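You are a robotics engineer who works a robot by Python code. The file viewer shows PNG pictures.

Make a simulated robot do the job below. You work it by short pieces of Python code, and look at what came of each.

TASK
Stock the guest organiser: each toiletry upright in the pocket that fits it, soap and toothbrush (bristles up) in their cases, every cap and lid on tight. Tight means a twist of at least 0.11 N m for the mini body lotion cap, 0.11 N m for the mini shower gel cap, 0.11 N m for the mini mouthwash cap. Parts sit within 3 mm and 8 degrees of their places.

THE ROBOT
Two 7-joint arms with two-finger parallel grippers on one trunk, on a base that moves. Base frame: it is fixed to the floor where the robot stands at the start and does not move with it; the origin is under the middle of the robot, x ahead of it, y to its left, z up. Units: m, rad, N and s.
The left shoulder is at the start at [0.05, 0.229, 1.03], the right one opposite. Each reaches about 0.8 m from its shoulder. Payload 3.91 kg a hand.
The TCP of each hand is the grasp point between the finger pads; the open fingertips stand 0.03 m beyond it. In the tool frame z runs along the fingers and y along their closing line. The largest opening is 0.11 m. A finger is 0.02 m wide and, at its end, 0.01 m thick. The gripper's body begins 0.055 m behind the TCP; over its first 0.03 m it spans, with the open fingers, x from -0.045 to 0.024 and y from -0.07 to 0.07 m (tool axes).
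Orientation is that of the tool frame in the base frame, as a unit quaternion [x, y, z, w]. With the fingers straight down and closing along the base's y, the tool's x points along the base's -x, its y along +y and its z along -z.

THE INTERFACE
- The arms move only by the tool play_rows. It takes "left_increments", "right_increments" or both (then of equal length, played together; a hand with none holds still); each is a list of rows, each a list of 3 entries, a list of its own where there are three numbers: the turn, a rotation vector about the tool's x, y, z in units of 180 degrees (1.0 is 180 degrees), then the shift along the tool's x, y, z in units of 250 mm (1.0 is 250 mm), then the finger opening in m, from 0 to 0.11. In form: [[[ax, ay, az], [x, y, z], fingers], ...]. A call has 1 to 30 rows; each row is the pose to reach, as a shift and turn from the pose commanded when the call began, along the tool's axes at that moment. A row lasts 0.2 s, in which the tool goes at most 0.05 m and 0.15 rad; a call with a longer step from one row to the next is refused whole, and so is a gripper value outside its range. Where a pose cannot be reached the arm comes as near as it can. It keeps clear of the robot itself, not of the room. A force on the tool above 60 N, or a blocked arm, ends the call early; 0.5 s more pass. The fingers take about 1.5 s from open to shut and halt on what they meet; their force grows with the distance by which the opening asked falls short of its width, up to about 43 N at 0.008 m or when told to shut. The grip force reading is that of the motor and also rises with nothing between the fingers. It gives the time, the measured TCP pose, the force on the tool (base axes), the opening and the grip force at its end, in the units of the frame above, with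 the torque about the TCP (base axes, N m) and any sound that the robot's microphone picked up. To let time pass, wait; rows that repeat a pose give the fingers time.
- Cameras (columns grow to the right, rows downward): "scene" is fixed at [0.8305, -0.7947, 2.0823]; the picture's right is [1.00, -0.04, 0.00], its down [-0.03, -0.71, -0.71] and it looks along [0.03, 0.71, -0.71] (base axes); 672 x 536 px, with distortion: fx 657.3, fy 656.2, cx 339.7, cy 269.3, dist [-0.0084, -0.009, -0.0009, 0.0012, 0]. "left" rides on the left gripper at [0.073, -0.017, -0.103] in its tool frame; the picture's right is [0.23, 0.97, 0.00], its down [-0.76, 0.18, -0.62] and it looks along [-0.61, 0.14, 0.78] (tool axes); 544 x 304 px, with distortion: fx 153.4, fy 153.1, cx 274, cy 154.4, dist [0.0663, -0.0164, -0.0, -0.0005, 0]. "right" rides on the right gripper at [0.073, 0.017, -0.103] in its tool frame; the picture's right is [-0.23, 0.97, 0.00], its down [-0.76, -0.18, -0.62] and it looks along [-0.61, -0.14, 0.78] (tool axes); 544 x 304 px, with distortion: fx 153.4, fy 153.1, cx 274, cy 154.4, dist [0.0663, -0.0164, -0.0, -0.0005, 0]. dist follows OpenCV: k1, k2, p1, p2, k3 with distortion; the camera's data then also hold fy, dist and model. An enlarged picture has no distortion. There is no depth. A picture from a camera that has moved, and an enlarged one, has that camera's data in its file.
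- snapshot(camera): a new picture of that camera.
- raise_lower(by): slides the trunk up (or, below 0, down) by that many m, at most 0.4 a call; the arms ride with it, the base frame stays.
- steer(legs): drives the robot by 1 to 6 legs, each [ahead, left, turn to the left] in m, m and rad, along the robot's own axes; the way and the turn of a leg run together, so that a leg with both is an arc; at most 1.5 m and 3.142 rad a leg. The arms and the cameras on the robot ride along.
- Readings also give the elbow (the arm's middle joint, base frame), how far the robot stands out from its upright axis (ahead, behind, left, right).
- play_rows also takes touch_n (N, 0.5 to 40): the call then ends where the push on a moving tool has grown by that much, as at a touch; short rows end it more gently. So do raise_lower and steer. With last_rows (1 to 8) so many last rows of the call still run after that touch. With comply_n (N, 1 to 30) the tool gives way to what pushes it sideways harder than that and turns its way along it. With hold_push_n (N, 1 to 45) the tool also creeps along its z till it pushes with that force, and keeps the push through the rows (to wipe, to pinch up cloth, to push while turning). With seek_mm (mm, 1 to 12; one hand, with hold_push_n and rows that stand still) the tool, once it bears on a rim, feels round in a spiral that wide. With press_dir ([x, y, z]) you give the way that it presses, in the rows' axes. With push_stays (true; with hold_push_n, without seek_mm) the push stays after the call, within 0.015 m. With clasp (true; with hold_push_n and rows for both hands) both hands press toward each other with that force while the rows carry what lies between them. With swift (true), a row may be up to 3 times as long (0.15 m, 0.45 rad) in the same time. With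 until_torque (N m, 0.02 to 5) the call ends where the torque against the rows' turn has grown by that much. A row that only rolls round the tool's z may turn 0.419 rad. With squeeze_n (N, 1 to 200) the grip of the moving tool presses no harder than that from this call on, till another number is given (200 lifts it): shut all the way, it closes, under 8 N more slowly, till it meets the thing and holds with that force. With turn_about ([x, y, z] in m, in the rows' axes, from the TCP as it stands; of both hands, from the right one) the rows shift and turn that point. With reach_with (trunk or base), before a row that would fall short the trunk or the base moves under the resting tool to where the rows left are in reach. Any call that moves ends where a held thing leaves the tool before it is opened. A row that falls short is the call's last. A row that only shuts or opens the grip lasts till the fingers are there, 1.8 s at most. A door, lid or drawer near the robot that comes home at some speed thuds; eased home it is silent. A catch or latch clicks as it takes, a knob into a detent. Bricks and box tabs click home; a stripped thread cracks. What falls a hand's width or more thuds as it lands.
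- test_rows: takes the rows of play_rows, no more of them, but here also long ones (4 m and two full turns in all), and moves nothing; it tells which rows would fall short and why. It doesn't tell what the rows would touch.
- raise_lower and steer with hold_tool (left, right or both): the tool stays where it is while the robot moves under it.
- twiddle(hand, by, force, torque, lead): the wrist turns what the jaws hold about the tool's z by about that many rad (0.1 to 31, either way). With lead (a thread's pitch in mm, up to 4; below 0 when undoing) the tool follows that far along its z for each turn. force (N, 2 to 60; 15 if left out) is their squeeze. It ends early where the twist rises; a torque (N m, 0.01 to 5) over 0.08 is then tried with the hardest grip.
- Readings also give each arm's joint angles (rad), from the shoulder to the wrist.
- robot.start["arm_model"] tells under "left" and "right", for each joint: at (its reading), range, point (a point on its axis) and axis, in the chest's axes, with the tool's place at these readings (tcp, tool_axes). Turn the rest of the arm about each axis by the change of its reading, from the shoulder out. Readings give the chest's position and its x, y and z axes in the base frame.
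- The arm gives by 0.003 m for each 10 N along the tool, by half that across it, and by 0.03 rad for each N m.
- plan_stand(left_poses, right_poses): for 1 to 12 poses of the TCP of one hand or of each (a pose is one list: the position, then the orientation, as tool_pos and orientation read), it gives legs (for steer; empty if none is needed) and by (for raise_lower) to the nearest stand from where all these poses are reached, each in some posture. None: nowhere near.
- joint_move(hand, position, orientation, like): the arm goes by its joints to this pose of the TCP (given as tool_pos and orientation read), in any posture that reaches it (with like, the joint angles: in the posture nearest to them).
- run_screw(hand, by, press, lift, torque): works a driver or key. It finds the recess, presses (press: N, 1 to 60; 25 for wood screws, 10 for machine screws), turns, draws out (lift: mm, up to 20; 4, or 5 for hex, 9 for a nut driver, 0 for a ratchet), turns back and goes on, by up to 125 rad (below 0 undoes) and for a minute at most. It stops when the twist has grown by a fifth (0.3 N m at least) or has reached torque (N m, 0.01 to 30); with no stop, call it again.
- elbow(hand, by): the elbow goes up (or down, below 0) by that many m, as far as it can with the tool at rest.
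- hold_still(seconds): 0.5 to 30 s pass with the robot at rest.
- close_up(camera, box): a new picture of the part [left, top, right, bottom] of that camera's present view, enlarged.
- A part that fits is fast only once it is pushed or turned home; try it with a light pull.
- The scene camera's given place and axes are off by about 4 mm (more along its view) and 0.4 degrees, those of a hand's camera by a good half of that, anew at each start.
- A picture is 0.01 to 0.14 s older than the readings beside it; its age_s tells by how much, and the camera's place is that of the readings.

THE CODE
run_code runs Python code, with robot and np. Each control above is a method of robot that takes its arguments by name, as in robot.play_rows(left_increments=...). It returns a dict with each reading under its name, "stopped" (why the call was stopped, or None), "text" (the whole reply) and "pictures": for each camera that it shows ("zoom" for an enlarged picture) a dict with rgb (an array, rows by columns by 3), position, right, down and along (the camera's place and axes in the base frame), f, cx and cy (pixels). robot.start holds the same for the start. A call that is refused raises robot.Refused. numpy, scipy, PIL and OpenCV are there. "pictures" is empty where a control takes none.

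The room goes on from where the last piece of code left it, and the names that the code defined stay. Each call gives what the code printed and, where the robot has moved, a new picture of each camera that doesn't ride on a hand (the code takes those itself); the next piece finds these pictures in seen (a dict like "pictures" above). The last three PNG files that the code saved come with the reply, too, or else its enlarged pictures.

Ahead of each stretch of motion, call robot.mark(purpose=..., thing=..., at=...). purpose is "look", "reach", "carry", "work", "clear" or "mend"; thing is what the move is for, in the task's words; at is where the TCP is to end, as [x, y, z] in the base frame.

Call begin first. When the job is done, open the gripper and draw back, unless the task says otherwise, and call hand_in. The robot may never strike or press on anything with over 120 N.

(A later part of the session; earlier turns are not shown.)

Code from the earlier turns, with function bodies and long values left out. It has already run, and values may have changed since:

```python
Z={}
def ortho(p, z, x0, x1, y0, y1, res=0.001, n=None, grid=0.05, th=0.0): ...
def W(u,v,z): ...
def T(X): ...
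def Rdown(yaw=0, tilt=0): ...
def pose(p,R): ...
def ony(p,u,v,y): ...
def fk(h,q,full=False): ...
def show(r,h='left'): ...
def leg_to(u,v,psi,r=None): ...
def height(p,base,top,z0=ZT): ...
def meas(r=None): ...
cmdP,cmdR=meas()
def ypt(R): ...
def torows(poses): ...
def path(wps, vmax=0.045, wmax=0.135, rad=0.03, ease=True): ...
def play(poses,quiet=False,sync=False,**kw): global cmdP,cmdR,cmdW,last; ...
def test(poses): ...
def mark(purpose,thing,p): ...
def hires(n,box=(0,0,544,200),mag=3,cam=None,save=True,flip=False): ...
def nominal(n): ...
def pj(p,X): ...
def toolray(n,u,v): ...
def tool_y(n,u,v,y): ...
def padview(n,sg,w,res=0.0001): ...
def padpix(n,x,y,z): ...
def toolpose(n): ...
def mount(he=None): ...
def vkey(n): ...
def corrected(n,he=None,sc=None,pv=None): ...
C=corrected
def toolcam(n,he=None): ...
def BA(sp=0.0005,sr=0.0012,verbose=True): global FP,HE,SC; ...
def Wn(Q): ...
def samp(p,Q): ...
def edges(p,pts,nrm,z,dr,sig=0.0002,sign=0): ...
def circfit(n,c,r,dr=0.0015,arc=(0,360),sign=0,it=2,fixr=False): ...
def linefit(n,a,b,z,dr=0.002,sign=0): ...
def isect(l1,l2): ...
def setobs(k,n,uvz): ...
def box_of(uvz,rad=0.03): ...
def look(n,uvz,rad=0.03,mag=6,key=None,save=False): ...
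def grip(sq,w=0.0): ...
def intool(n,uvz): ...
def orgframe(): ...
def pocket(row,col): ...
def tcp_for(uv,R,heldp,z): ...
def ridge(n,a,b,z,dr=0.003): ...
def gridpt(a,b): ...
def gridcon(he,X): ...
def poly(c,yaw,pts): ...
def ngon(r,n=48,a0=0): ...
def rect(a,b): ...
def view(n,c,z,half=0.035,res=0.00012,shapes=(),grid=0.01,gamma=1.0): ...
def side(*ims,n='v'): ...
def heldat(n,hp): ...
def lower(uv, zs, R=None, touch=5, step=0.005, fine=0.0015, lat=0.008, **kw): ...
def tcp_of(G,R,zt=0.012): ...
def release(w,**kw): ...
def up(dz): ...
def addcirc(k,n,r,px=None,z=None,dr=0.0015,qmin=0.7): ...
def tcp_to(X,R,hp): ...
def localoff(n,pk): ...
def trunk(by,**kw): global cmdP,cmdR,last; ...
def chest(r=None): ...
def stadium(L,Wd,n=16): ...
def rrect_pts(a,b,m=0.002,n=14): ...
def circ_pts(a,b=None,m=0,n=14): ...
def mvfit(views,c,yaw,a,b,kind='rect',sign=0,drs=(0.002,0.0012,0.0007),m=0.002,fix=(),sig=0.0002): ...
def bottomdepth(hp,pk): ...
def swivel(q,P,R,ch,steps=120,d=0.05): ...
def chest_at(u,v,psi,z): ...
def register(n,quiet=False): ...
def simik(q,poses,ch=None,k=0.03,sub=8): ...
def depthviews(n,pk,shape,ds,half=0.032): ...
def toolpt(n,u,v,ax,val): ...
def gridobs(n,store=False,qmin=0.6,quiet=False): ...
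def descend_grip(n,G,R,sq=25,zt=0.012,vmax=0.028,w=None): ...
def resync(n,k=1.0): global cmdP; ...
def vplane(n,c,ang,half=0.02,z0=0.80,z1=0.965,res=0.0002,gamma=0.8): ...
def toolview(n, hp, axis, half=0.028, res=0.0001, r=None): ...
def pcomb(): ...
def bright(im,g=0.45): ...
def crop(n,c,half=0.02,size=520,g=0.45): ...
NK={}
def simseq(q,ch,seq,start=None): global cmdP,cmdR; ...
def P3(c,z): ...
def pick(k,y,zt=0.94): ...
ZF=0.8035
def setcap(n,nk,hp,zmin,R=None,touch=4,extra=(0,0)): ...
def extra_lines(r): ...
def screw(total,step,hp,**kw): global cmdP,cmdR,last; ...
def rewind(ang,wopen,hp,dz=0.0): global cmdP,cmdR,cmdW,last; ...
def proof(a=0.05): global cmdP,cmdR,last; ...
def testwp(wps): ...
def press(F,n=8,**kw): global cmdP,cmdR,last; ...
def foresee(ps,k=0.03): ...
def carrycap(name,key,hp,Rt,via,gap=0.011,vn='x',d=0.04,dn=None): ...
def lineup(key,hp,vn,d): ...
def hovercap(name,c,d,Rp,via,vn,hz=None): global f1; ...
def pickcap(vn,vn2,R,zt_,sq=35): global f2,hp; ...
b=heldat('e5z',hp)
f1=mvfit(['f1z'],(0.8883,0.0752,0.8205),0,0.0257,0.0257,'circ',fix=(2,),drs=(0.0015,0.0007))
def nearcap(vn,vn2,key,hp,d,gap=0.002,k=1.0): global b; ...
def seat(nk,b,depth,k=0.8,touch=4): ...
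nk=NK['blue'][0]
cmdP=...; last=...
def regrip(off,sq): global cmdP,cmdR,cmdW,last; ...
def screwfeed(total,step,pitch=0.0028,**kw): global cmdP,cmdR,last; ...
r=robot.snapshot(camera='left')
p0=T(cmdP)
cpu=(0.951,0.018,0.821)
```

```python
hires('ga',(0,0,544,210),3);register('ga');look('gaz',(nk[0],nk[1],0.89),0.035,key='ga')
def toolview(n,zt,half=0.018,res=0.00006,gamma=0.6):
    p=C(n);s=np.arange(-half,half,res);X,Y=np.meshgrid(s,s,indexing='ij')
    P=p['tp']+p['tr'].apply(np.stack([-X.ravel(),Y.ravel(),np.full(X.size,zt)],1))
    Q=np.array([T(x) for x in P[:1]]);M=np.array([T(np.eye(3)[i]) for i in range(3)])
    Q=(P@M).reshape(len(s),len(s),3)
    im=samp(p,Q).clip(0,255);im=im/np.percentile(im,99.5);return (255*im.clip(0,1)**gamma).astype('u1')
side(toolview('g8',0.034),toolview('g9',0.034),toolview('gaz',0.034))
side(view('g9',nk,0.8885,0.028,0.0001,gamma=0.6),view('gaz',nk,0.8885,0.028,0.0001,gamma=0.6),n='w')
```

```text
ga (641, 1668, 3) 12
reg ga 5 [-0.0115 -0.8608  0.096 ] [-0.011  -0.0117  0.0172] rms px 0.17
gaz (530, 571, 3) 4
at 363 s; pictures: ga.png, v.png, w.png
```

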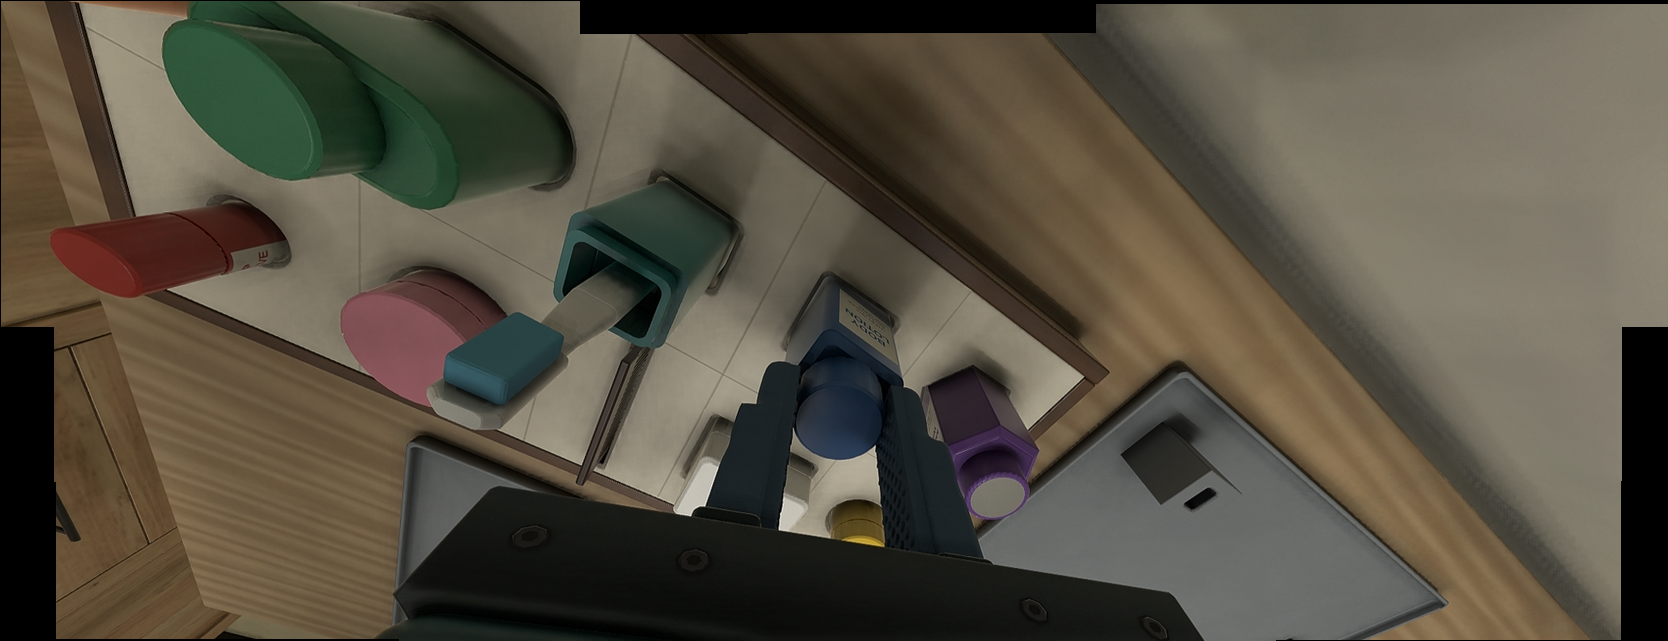

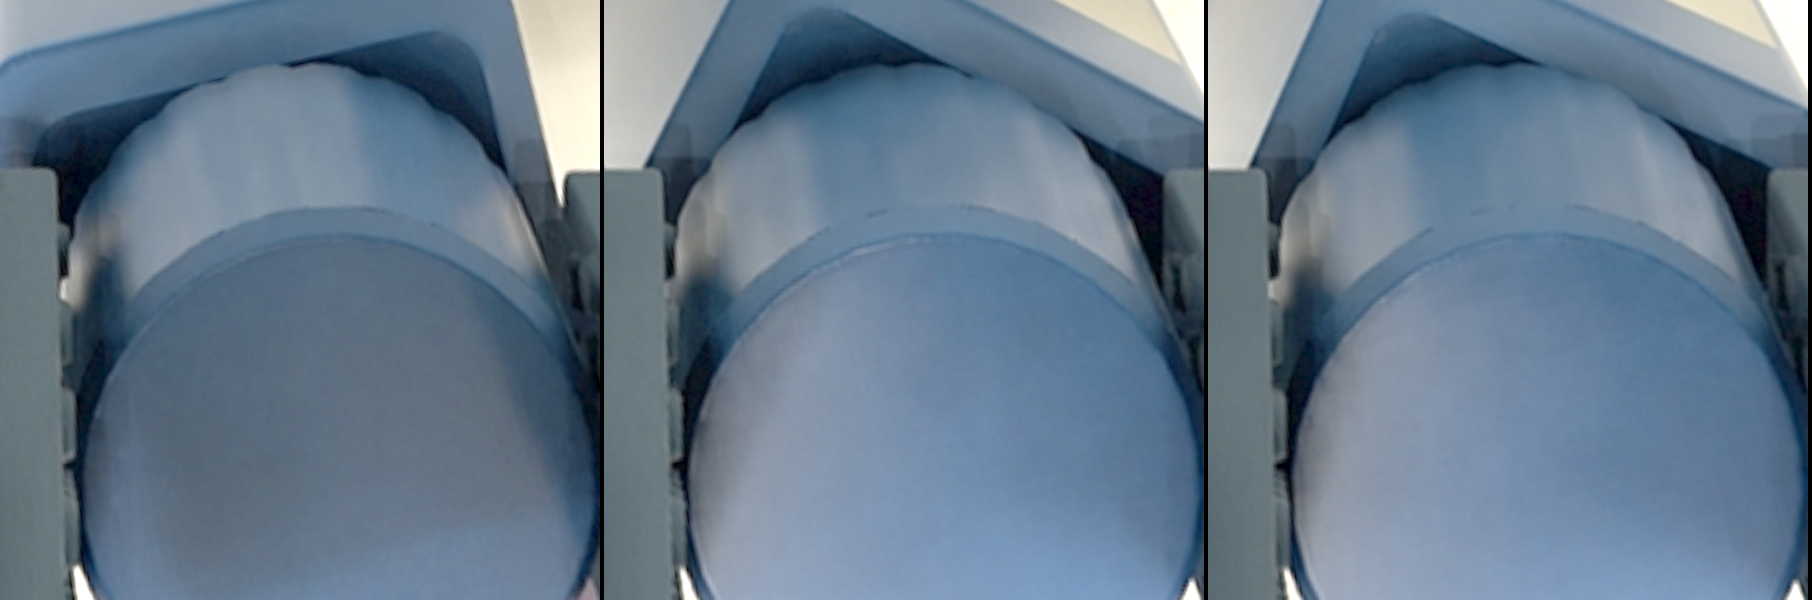

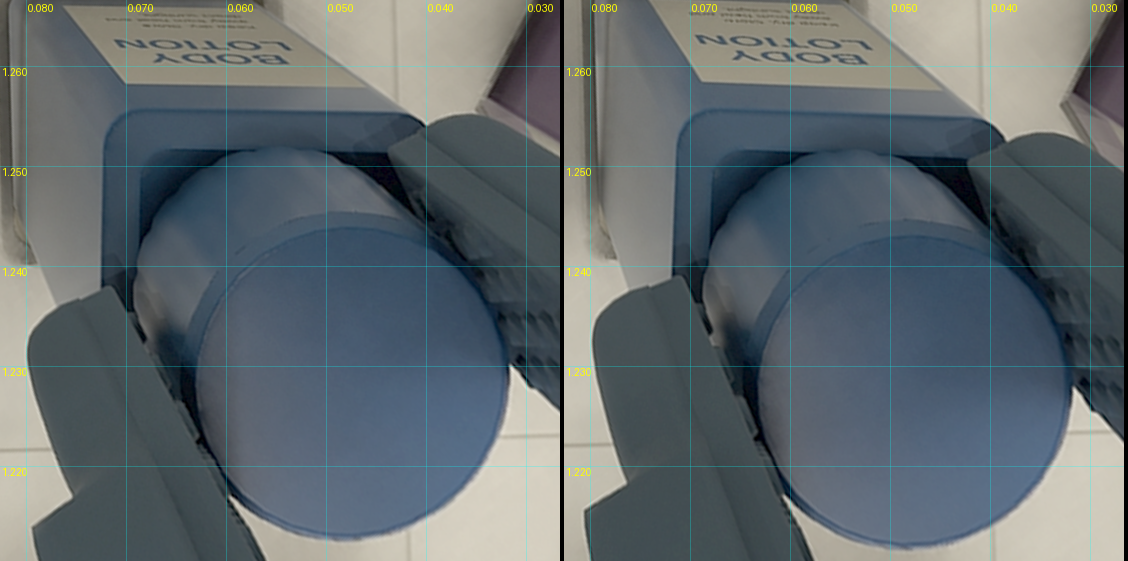

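```python
def snug(a,guard=0.12):
    global last,cmdP,cmdR
    rows=[[[0.0,0.0,float(x*a/np.pi)],[0.0,0.0,0.0],0.0] for x in(0.25,0.5,0.75,1,1,1)]
    last=robot.play_rows(left_increments=rows,until_torque=guard);show(last);print('  ',extra_lines(last));cmdP,cmdR=meas();print(ypt(cmdR))
snug(0.09)
look('gb',(nk[0],nk[1],0.89),0.035)
side(toolview('gaz',0.034),toolview('gb',0.034),view('gb',nk,0.8885,0.028,0.0001,gamma=0.6))
```

```text
t 364.5 stopped: None | uvz [1.2388 0.0558 0.9241] w 0.028 gf 24.8 F [ 1.0184  0.3644 -0.1   ] Tq [-0.0121  0.0339  0.26  ]
   q [0.684, 1.738, -1.203, 0.972, 1.981, -1.241, -2.231] elbow [0.994  0.2038 1.205 ] chest [0.4569 0.16   1.1754]
   ["left joints allow a turn about the tool's z of: [0.698, -5.236]"]
[-163.1482    0.08     -0.1409]
gb (520, 561, 3) 4
at 365 s; pictures: scene, v.png
```

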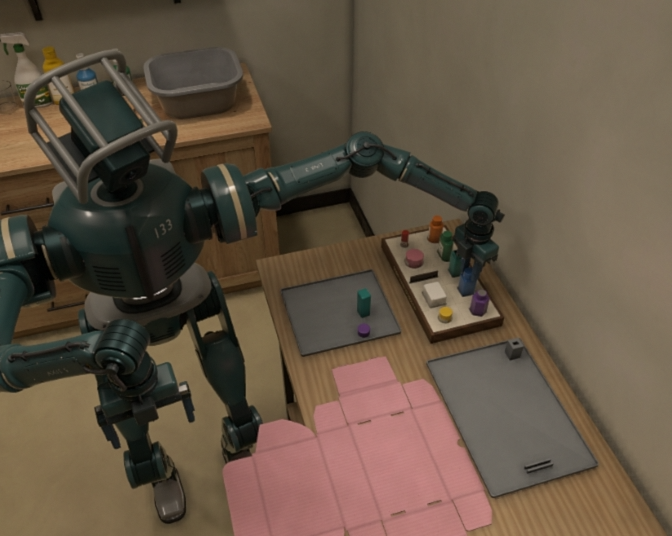

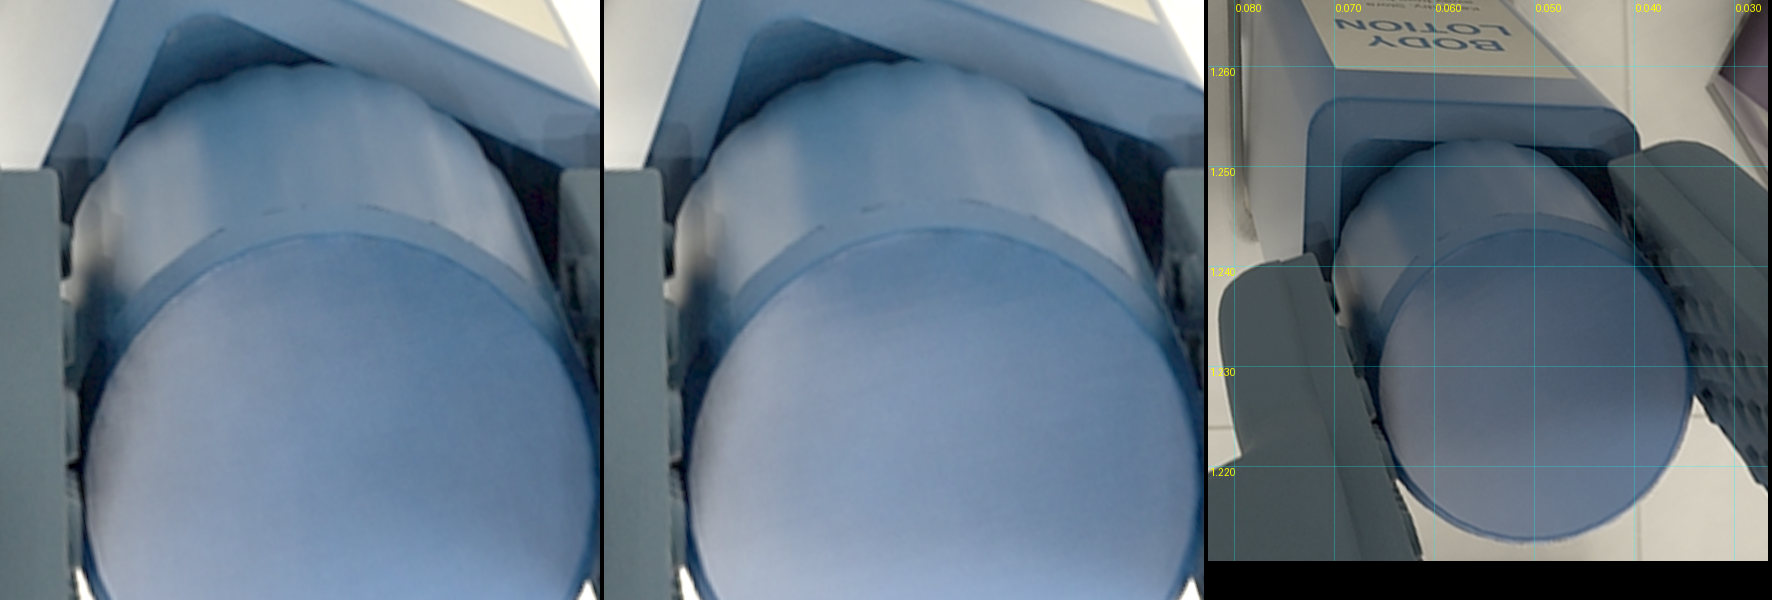

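```python
mark('clear','mini body lotion cap',up(0.035))
release(0.042,quiet=True);print(extra_lines(last))
p0=T(cmdP);cpu=(0.950,0.016,0.8206);Rp=Rdown(-90)
cmdR=Rdown(ypt(cmdR)[0])
hovercap('mini mouthwash cap',cpu,0.0318,Rp,[((p0[0],p0[1],0.965),None,None),((1.17,0.035,0.97),Rdown(-140),0.045),((0.98,0.016,0.925),Rp,0.045)],'h1',hz=0.863)
```

```text
["left joints allow a turn about the tool's z of: [0.698, -5.236]"]
lowest elbow [0.992  0.2099 1.213 ] clear 0.109 teallid end q [ 0.3801  1.8917 -1.218   2.1502  1.363  -0.7303  0.273 ] margins [1.53 0.45 1.35 0.3  0.91 0.7  0.78] | 15 every row is in reach
[[1.239 0.056 0.947]
 [1.224 0.051 0.966]
 [1.203 0.045 0.968]
 [1.181 0.039 0.968]
 [1.157 0.034 0.966]
 [1.129 0.031 0.96 ]
 [1.101 0.028 0.954]
 [1.074 0.025 0.947]
 [1.046 0.023 0.941]
 [1.019 0.02  0.934]
 [0.992 0.017 0.926]
 [0.965 0.016 0.903]
 [0.95  0.016 0.878]
 [0.95  0.016 0.863]]
t 368.5 stopped: None | uvz [0.9482 0.0183 0.8623] w 0.0451 gf 0.0 F [0.1696 0.2669 1.3   ] Tq [0.0242 0.0146 0.04  ]
   q [0.401, 1.967, -1.189, 2.201, 1.438, -0.763, 0.222] elbow [0.9721 0.2166 1.2735] chest [0.4569 0.1599 1.1754]
   ypt [-90.6039  -0.4117  -0.0332] err mm [-1.8183  2.2564 -0.7   ] deg [ 0.4119  0.031  -0.604 ] ["left joints allow a turn about the tool's z of: [3.142, -2.793]"]
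h1 (641, 1668, 3) 12
h1z (389, 539, 3) 2
fit ['h1z'] [0.9494 0.0162 0.8206] yaw -0.00 size [31.86 31.8 ] q [0.96]
at 368 s; pictures: scene, h1.png, v.png
```

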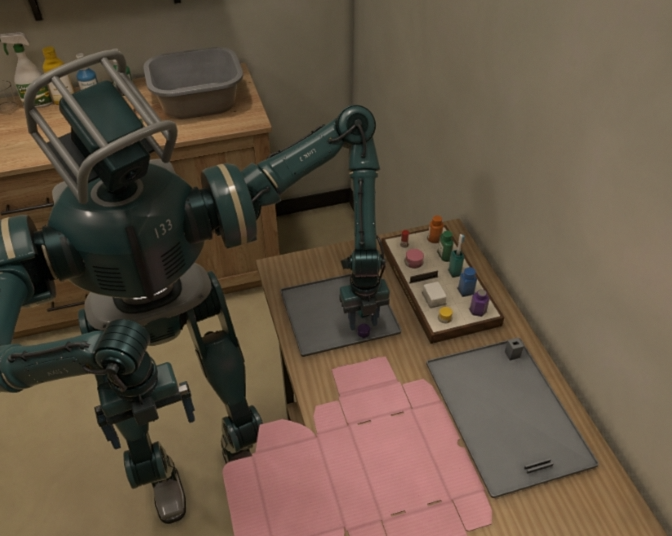

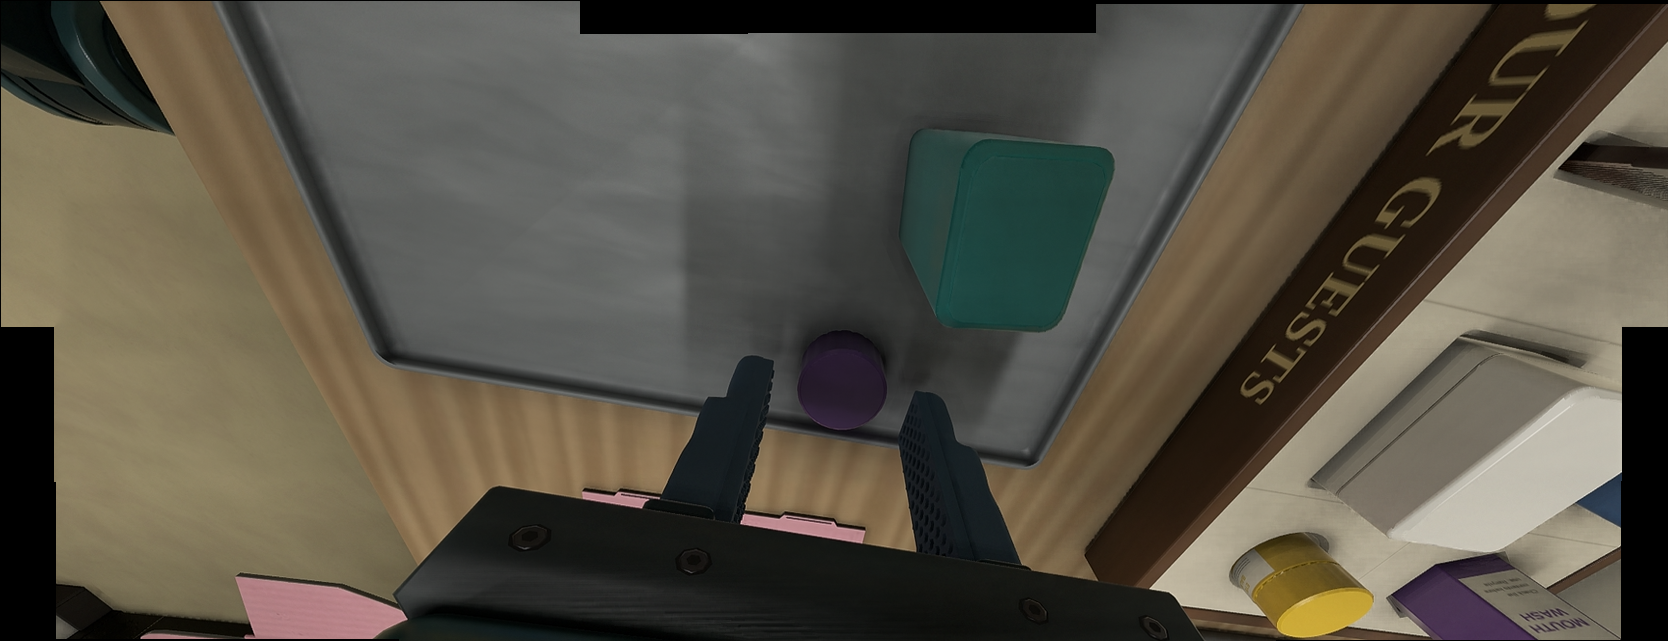

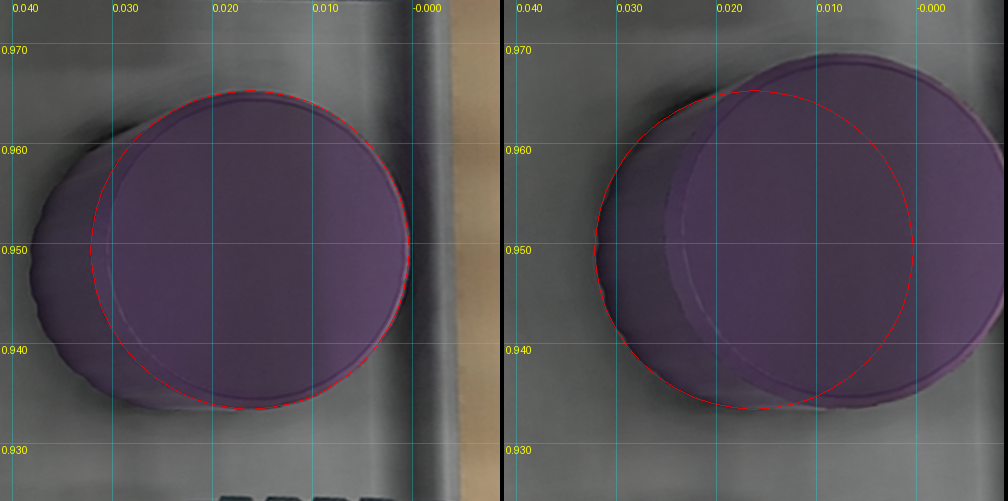

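```python
c=f1[0];d=f1[2]
cmdP=cmdP+0.5*(C('h1z')['tp']-cmdP)
play(path([(tcp_of((c[0],c[1],0.8073),Rp,0.03),Rp,d+0.012)],vmax=0.02),quiet=True)
grip(20)
hires('h2w',(0,0,544,210),3,save=False)
look('h2',(c[0],c[1],c[2]-0.004),0.03,key='h2w')
f2=mvfit(['h2'],c,0,d,d,'circ',fix=(2,),drs=(0.002,0.0012,0.0007))
side(view('h2',f2[0],c[2],0.025,0.0001,[poly(f2[0],0,ngon(f2[2]/2,48))],gamma=0.7),view('h2',f2[0],ZF,0.025,0.0001,[poly(f2[0],0,ngon(f2[2]/2,48))],gamma=0.7))
hp=intool('h2',(f2[0][0],f2[0][1],ZF));print('held',hp,ypt(C('h2')['tr']))
nk=NK['purple'][0];p0=T(cmdP);Rt=Rdown(70)
via=[((p0[0],p0[1]-0.003,0.895),Rdown(-75),None),((1.02,0.0,0.935),Rdown(-35),None),((1.15,-0.012,0.955),Rdown(25),None),((nk[0]-0.004,nk[1],0.962),Rt,None)]
hov=tcp_to((nk[0],nk[1],nk[2]+0.008),Rt,hp)
ps=path(via+[(hov,Rt,None)],vmax=0.045,rad=0.035,wmax=0.145);foresee(ps+[(W(hov[0],hov[1],0.92),Rt,0)])
```

```text
t 370.7 stopped: None | uvz [0.9494 0.0172 0.8373] w 0.0312 gf 16.9 F [-0.3639  0.1938  0.7   ] Tq [ 0.0048  0.0194 -0.02  ]
   q [0.375, 1.899, -1.215, 2.159, 1.365, -0.733, 0.264] elbow [0.9839 0.2094 1.2563] chest [0.4569 0.16   1.1754]
   ypt [-90.6039  -0.4117  -0.0332] err mm [-0.0121  1.0166  0.    ] deg [ 0.4119  0.031  -0.604 ] ["left joints allow a turn about the tool's z of: [3.316, -2.793]"]
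h2w (641, 1668, 3) 12
h2 (397, 539, 3) 2
fit ['h2'] [0.9499 0.0154 0.8206] yaw -0.00 size [31.8  31.86] q [0.82]
held [-0.0021  0.0001  0.0336] [-90.5243  -0.349    0.0449]
lowest elbow [0.9997 0.16   1.1476] clear 0.125 teallid end q [ 0.3515  1.4814 -0.4465  0.8146  1.5736 -1.4451  1.9239] margins [1.47 0.5  1.37 0.3  0.89 0.52 1.05] | 23 every row is in reach
at 371 s; pictures: scene, v.png
```

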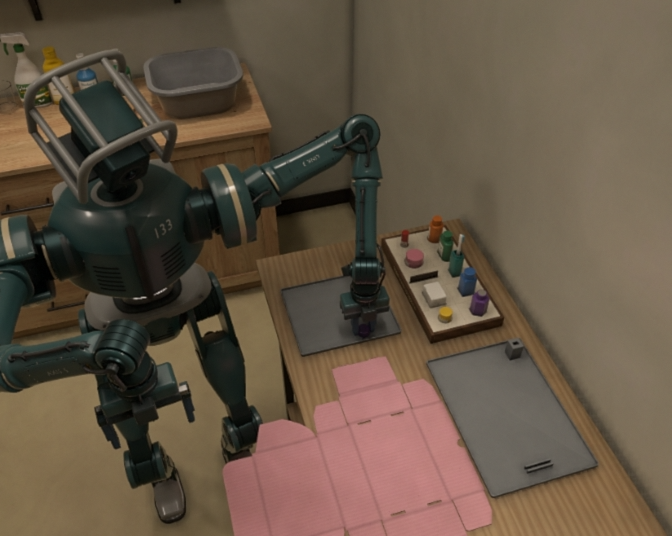

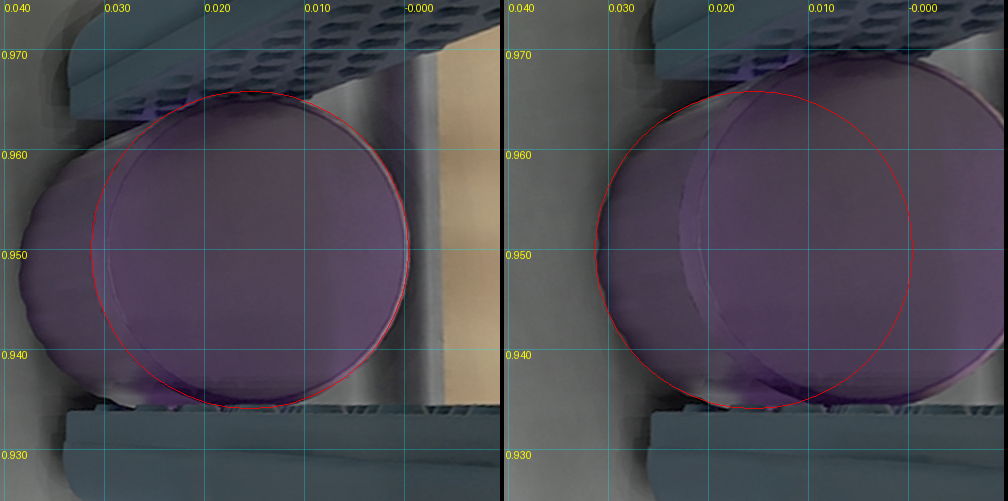

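```python
hpu=hp.copy()
NK['purple']=(np.array([1.2406,-0.015,0.9004]),0,0.0245,0.0245);nk=NK['purple'][0]
Rt=Rdown(75);via[-1]=((nk[0]-0.004,nk[1],0.962),Rt,None)
hov=tcp_to((nk[0],nk[1],nk[2]+0.008),Rt,hp)
ps=path(via+[(hov,Rt,None)],vmax=0.045,rad=0.035,wmax=0.145)
if foresee(ps+[(W(hov[0],hov[1],0.92),Rt,0)]):
    mark('carry','mini mouthwash cap',(hov[0],hov[1],hov[2]-0.017))
    play(ps);lineup('purple',hp,'h3',0.0318)
```

```text
lowest elbow [0.9996 0.1595 1.1463] clear 0.126 teallid end q [ 0.3491  1.4762 -0.4325  0.811   1.5624 -1.4502  2.0096] margins [1.46 0.5  1.37 0.3  0.89 0.51 0.96] | 23 every row is in reach
t 375.6 stopped: None | uvz [ 1.2378 -0.0187  0.9409] w 0.0309 gf 16.3 F [ 0.4854 -0.5333  0.1   ] Tq [ 0.0073 -0.0121  0.    ]
   q [0.33, 1.504, -0.377, 0.845, 1.548, -1.496, 2.019] elbow [1.0025 0.1617 1.156 ] chest [0.4569 0.16   1.1754]
   ypt [74.2168  0.3266 -0.157 ] err mm [-2.2541 -1.6392 -1.0729] deg [ 0.2732 -0.2381 -0.7827] ["left joints allow a turn about the tool's z of: [4.887, -0.873]"]
h3 (641, 1668, 3) 12
reg h3 3 [-0.0664 -0.8799  0.8336] [0.0032 0.0156 0.0203] rms px 0.16
h3z (321, 540, 3) 2
cap bottom [ 1.2392 -0.0171  0.9082] neck [ 1.2406 -0.015   0.9004] [74.3561  0.3334 -0.1116]
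at 376 s; pictures: scene, h3.png, v.png
```

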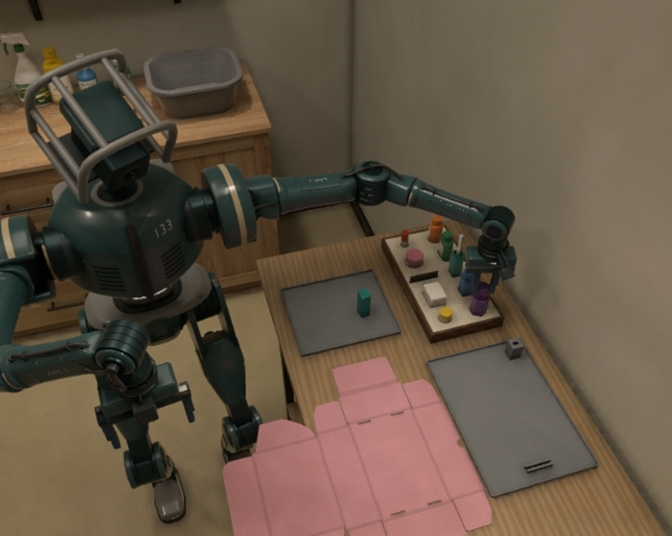

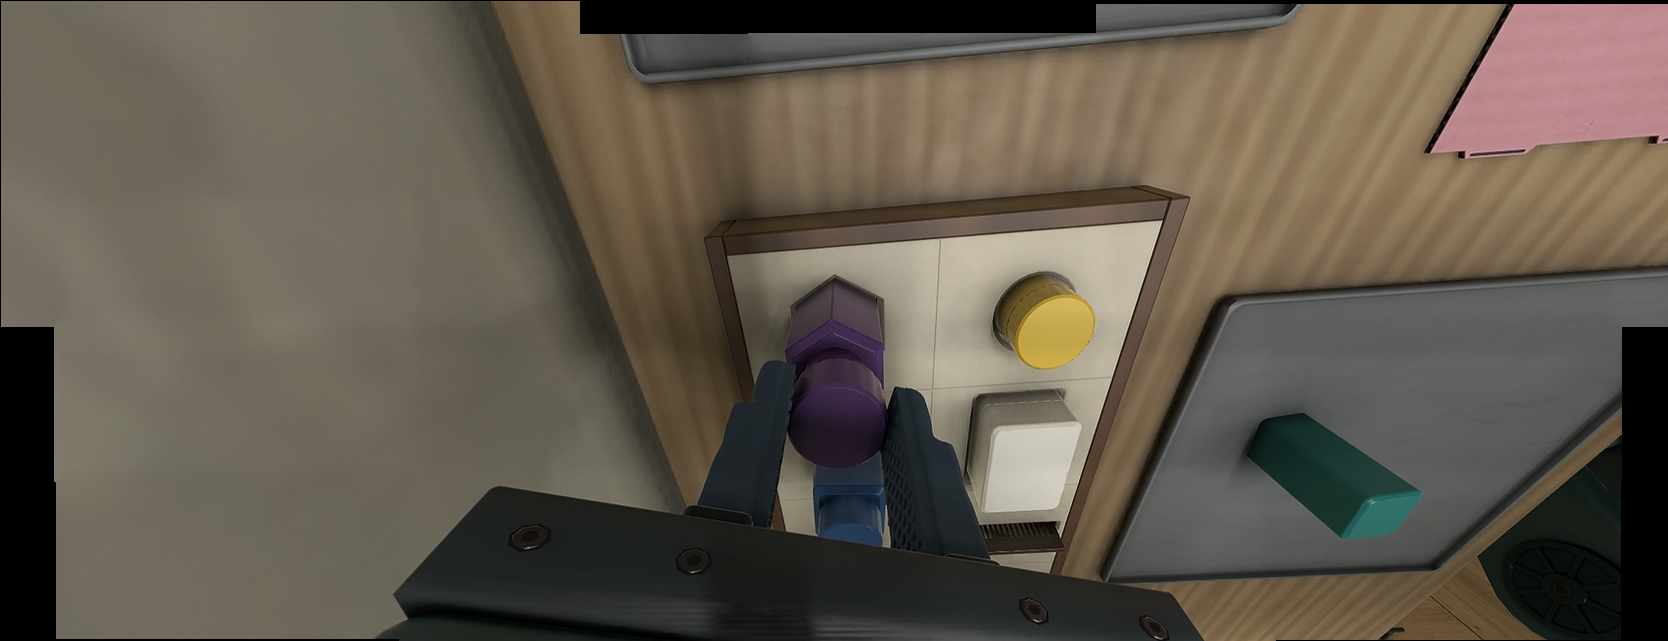

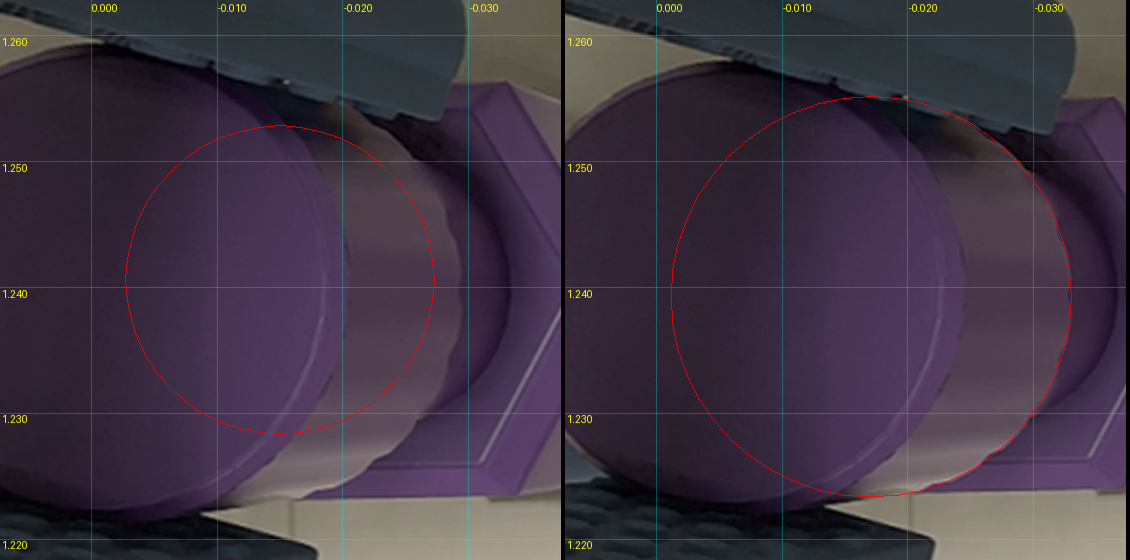

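```python
nearcap('h3z','h4','purple',hp,0.0318,gap=0.0025,k=0.75)
```

```text
t 376.3 stopped: None | uvz [ 1.2397 -0.0171  0.9376] w 0.0309 gf 16.9 F [-0.1941  0.0484 -0.4   ] Tq [ 0.0073 -0.0121  0.01  ]
   q [0.328, 1.497, -0.377, 0.834, 1.545, -1.491, 2.009] elbow [1.0011 0.1633 1.153 ] chest [0.457  0.1599 1.1754]
   ypt [74.2173  0.3241  0.005 ] err mm [-1.4255 -1.5888  0.946 ] deg [ 0.3138 -0.0812 -0.7827] ["left joints allow a turn about the tool's z of: [4.887, -0.873]"]
h4 (641, 1668, 3) 12
reg h4 3 [ 0.7016 -0.8119 -0.0996] [-0.0033 -0.0038  0.0265] rms px 0.05
h4z (329, 539, 3) 2
cap [ 1.2407 -0.016   0.904 ] to go [-0.0879  1.0251 -3.6449]
at 376 s; pictures: scene, v.png
```

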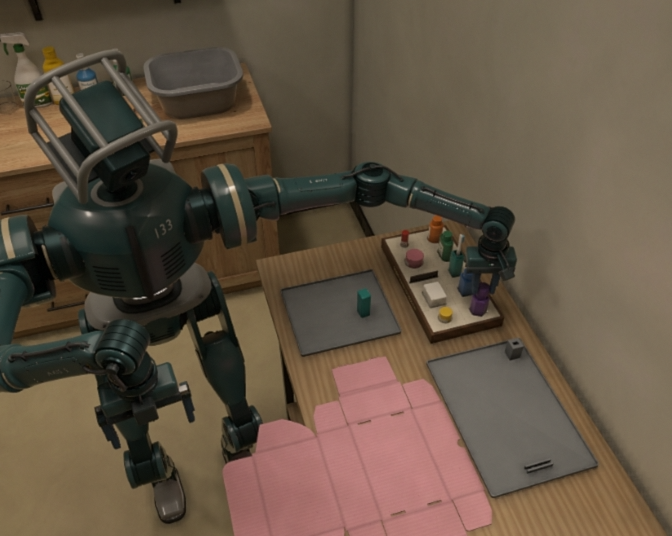

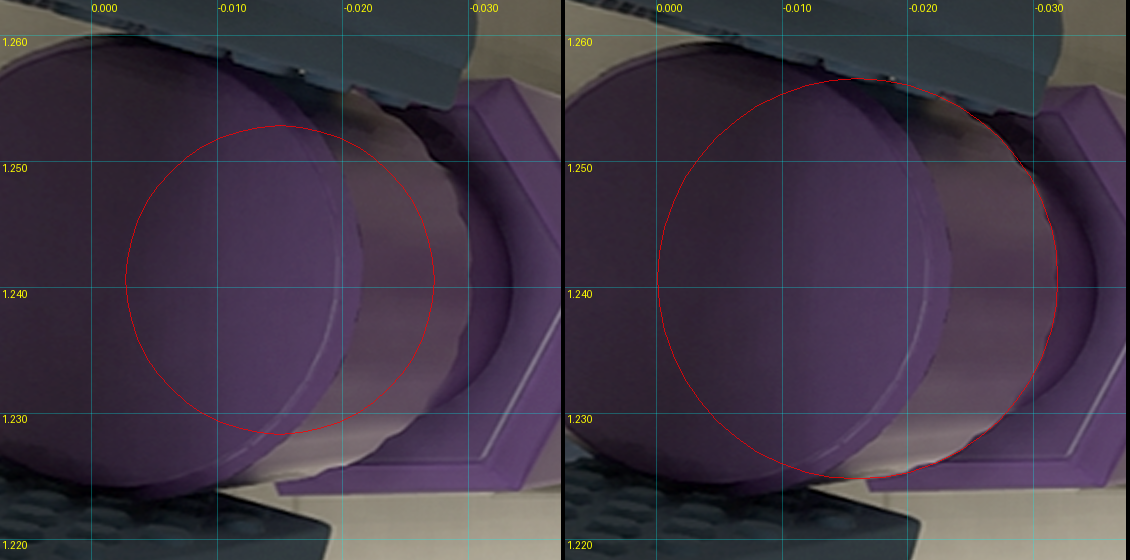

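```python
seat(nk,b,0.011,k=0.8)
hires('h5',(0,0,544,210),3,save=False);register('h5');look('h5z',(nk[0],nk[1],0.885),0.035,key='h5',save=True)
print(heldat('h5z',hp),ypt(C('h5z')['tr']))
```

```text
["left joints allow a turn about the tool's z of: [4.887, -0.873]", "stopped in row 10 (left hand): the force on the tool changed by as much as was asked; the commanded pose now lies on the row's line, as far along as the tool got"]
stopped bottom at [ 1.2408 -0.0143  0.891 ] depth 9.4 F [-0.9942 -0.2674  0.8   ] w 0.0309
h5 (641, 1668, 3) 12
reg h5 3 [-0.3385 -0.6858  0.7578] [0.0032 0.0144 0.052 ] rms px 0.15
h5z (385, 540, 3) 2
[ 1.2405 -0.0145  0.891 ] [74.2275  0.3045 -0.1292]
at 379 s; pictures: scene, h5z.png
```

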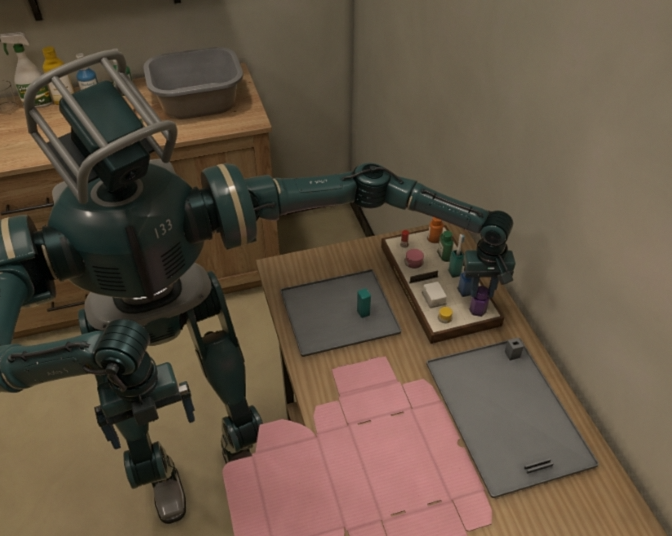

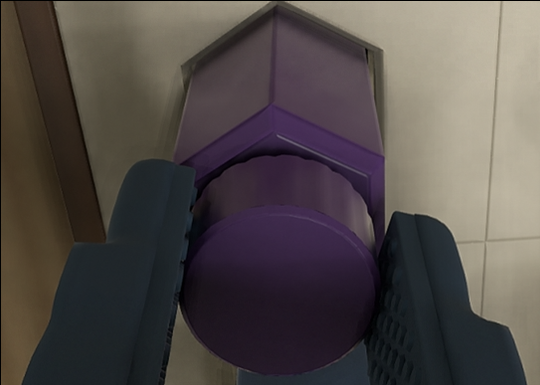

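```python
mark('work','mini mouthwash cap',tuple(T(cmdP)-[0,0,0.004]))
screw(4.44,0.1485,hp,hold_push_n=4,until_torque=0.08,squeeze_n=11)
hires('h6',(0,0,544,210),3);register('h6');look('h6z',(nk[0],nk[1],0.885),0.035,key='h6',save=True)
print(heldat('h6z',hp),ypt(C('h6z')['tr']))
```

```text
t 385.2 stopped: None | uvz [ 1.2417 -0.0151  0.9221] w 0.0309 gf 13.6 F [0.1212 0.0728 3.9   ] Tq [-0.0995  0.0557  0.02  ]
   q [0.274, 1.461, -0.309, 0.806, 1.51, -1.473, -2.449] elbow [0.9989 0.1624 1.1441] chest [0.4563 0.1601 1.1754]
   ["left joints allow a turn about the tool's z of: [0.524, -5.411]"]
   turned 254 deg, sank 2.5 mm [179.8954  -0.3688  -0.1859]
h6 (641, 1668, 3) 12
reg h6 4 [ 0.2101 -0.3025  0.308 ] [ 0.0021 -0.0022 -0.0312] rms px 0.05
h6z (448, 539, 3) 2
[ 1.24   -0.0151  0.8885] [179.9096  -0.3036  -0.2642]
at 385 s; pictures: scene, h6.png, h6z.png
```

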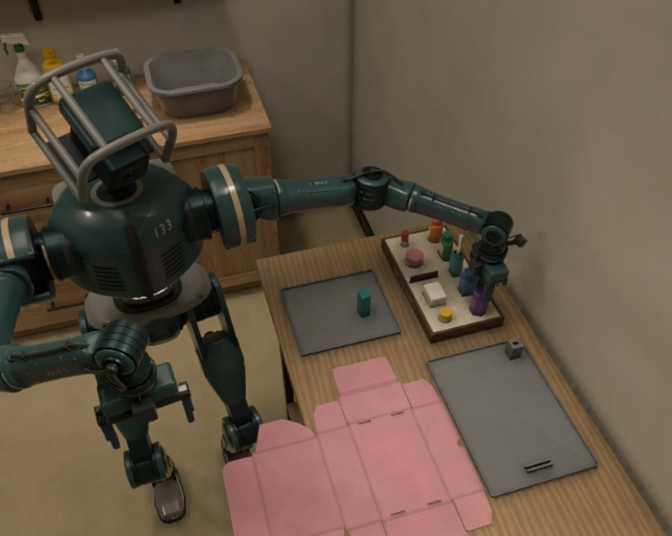

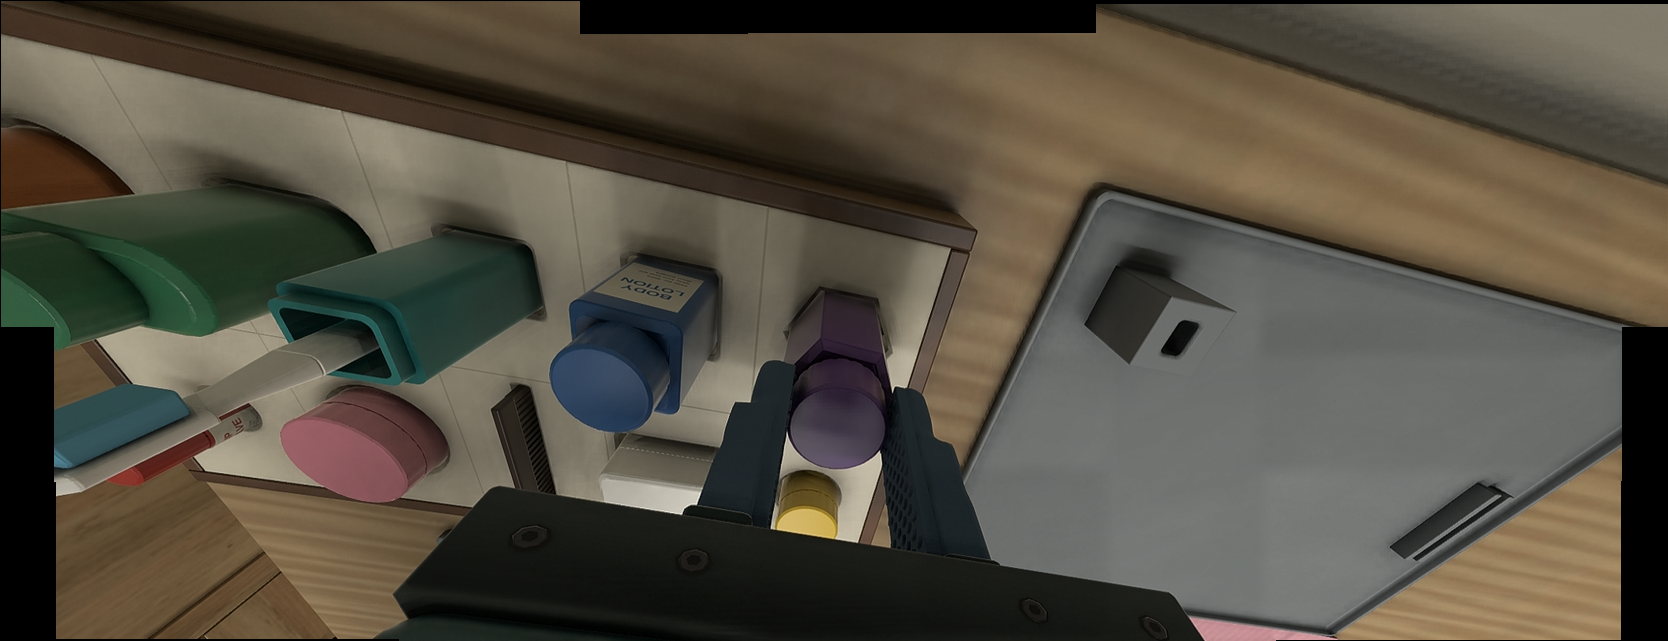

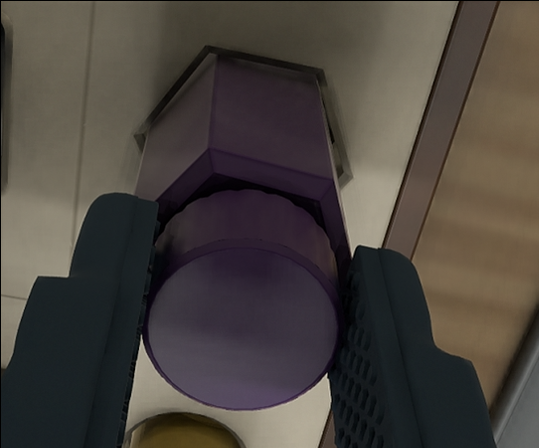

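```python
rewind(5.2,0.043,(hp[0],hp[1]),dz=0.003)
look('h7',(nk[0],nk[1],0.89),0.035)
ftop=mvfit(['h7'],(1.2404,-0.015,0.9057),0,0.0318,0.0318,'circ',fix=(2,),drs=(0.002,0.001,0.0006))
off=intool('h7',(ftop[0][0],ftop[0][1],0.8885));print(off)
side(Z['h7']['rgb'],view('h7',ftop[0],0.9057,0.025,0.0001,[poly(ftop[0],0,ngon(ftop[2]/2,48))],gamma=0.8))
```

```text
t 390.0 stopped: None | uvz [ 1.2404 -0.0136  0.9243] w 0.0432 gf 0.0 F [-0.6066  0.4604  0.2   ] Tq [-0.0024 -0.0097  0.03  ]
   q [0.236, 1.475, -0.286, 0.824, 1.529, -1.477, 2.765] elbow [0.9995 0.1617 1.1447] chest [0.4568 0.1601 1.1746]
   ["left joints allow a turn about the tool's z of: [5.76, -0.175]"]
h7 (547, 583, 3) 4
fit ['h7'] [ 1.2399 -0.014   0.9057] yaw -0.00 size [31.77 31.8 ] q [1.]
[0.0001 0.0006 0.0353]
at 390 s; pictures: scene, v.png
```

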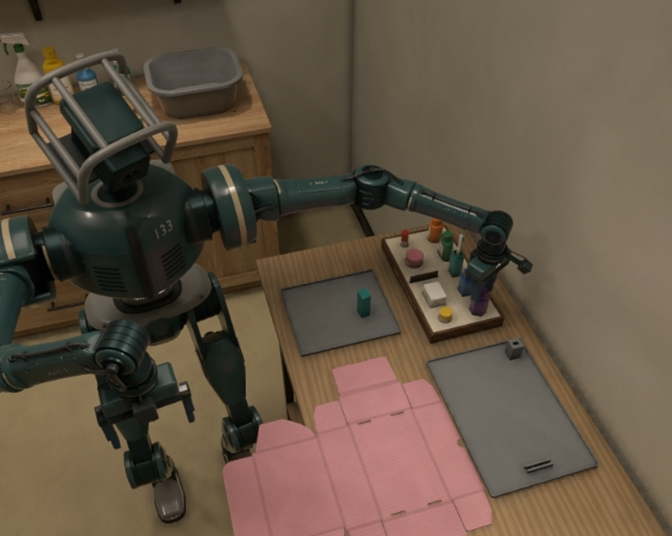

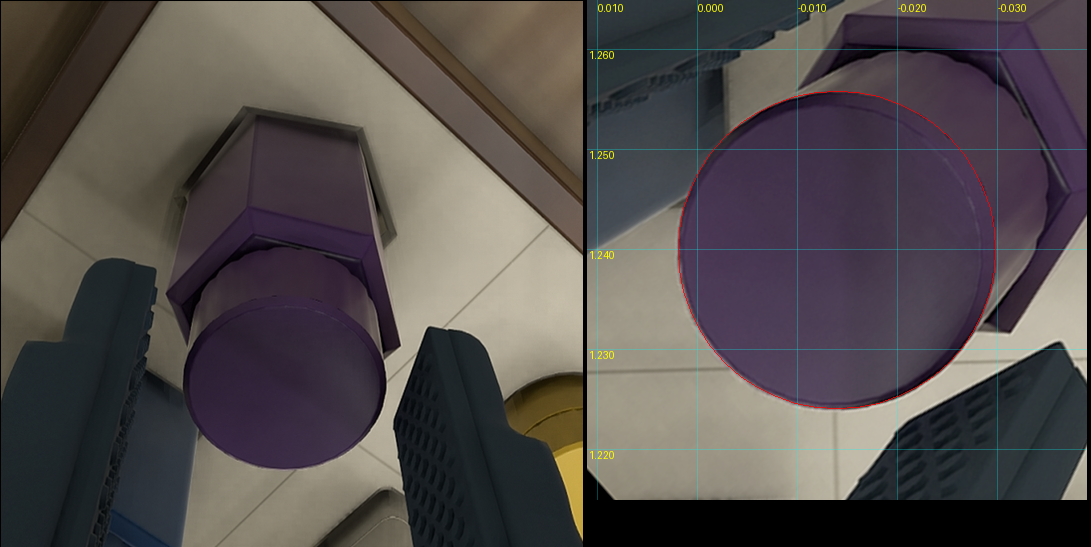

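```python
regrip((0.0001,0.0005,0.001),16)
screwfeed(4.2,0.141,until_torque=0.12)
look('h8',(nk[0],nk[1],0.885),0.035,save=True);0
```

```text
t 391.6 stopped: None | uvz [ 1.2399 -0.0135  0.9211] w 0.0316 gf 13.2 F [-0.2908 -0.3397 -0.3   ] Tq [-0.0097  0.0024  0.01  ]
   q [0.215, 1.482, -0.286, 0.833, 1.546, -1.463, 2.77] elbow [0.9973 0.161  1.1484] chest [0.4568 0.1601 1.1746]
t 398.1 stopped: None | uvz [ 1.2399 -0.015   0.9194] w 0.0316 gf 13.1 F [-0.1454 -0.1699 -0.5   ] Tq [-0.0073  0.0121  0.    ]
   q [0.195, 1.468, -0.243, 0.829, 1.522, -1.47, -1.435] elbow [1.0011 0.1606 1.1407] chest [0.4568 0.16   1.1746]
   ["left joints allow a turn about the tool's z of: [1.571, -4.363]"]
   turned 241 deg, sank 1.7 mm [-122.7117   -0.2529    0.0404]
h8 (490, 540, 3) 2
at 398 s; pictures: scene, h8.png
```

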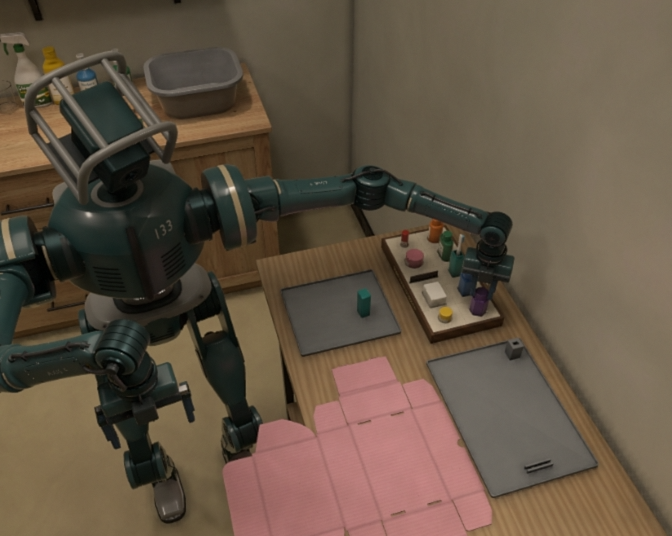

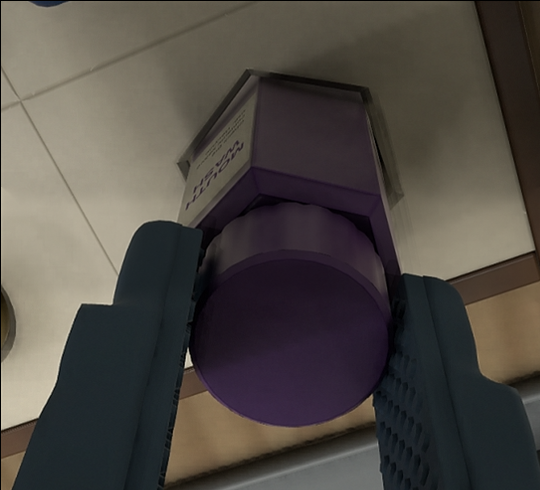

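```python
screwfeed(1.45,0.05,pitch=0.002,until_torque=0.19,squeeze_n=26)
hires('h9',(0,0,544,210),3,save=False);register('h9');look('h9z',(nk[0],nk[1],0.885),0.035,key='h9')
side(Z['h9z']['rgb'],view('h9z',nk,0.886,0.028,0.0001,gamma=0.6))
```

```text
t 402.9 stopped: stopped in row 16 (left hand): the torque grew by the amount asked; the commanded pose is now the measured one | uvz [ 1.24   -0.0152  0.9195] w 0.0309 gf 24.0 F [-0.6792  0.1693  0.5   ] Tq [-0.0267  0.017  -0.02  ]
   q [0.185, 1.449, -0.216, 0.822, 1.497, -1.468, -2.171] elbow [0.9992 0.1626 1.1427] chest [0.4568 0.1592 1.1808]
   ["left joints allow a turn about the tool's z of: [0.698, -5.061]", 'stopped in row 16 (left hand): the torque grew by the amount asked; the commanded pose is now the measured one']
   turned 42 deg, sank -0.1 mm [-164.6759   -0.2799   -0.1638]
h9 (641, 1668, 3) 12
reg h9 3 [-0.0245 -0.3675  0.136 ] [-0.0085 -0.0228  0.0463] rms px 0.18
h9z (521, 558, 3) 4
at 403 s; pictures: scene, v.png
```

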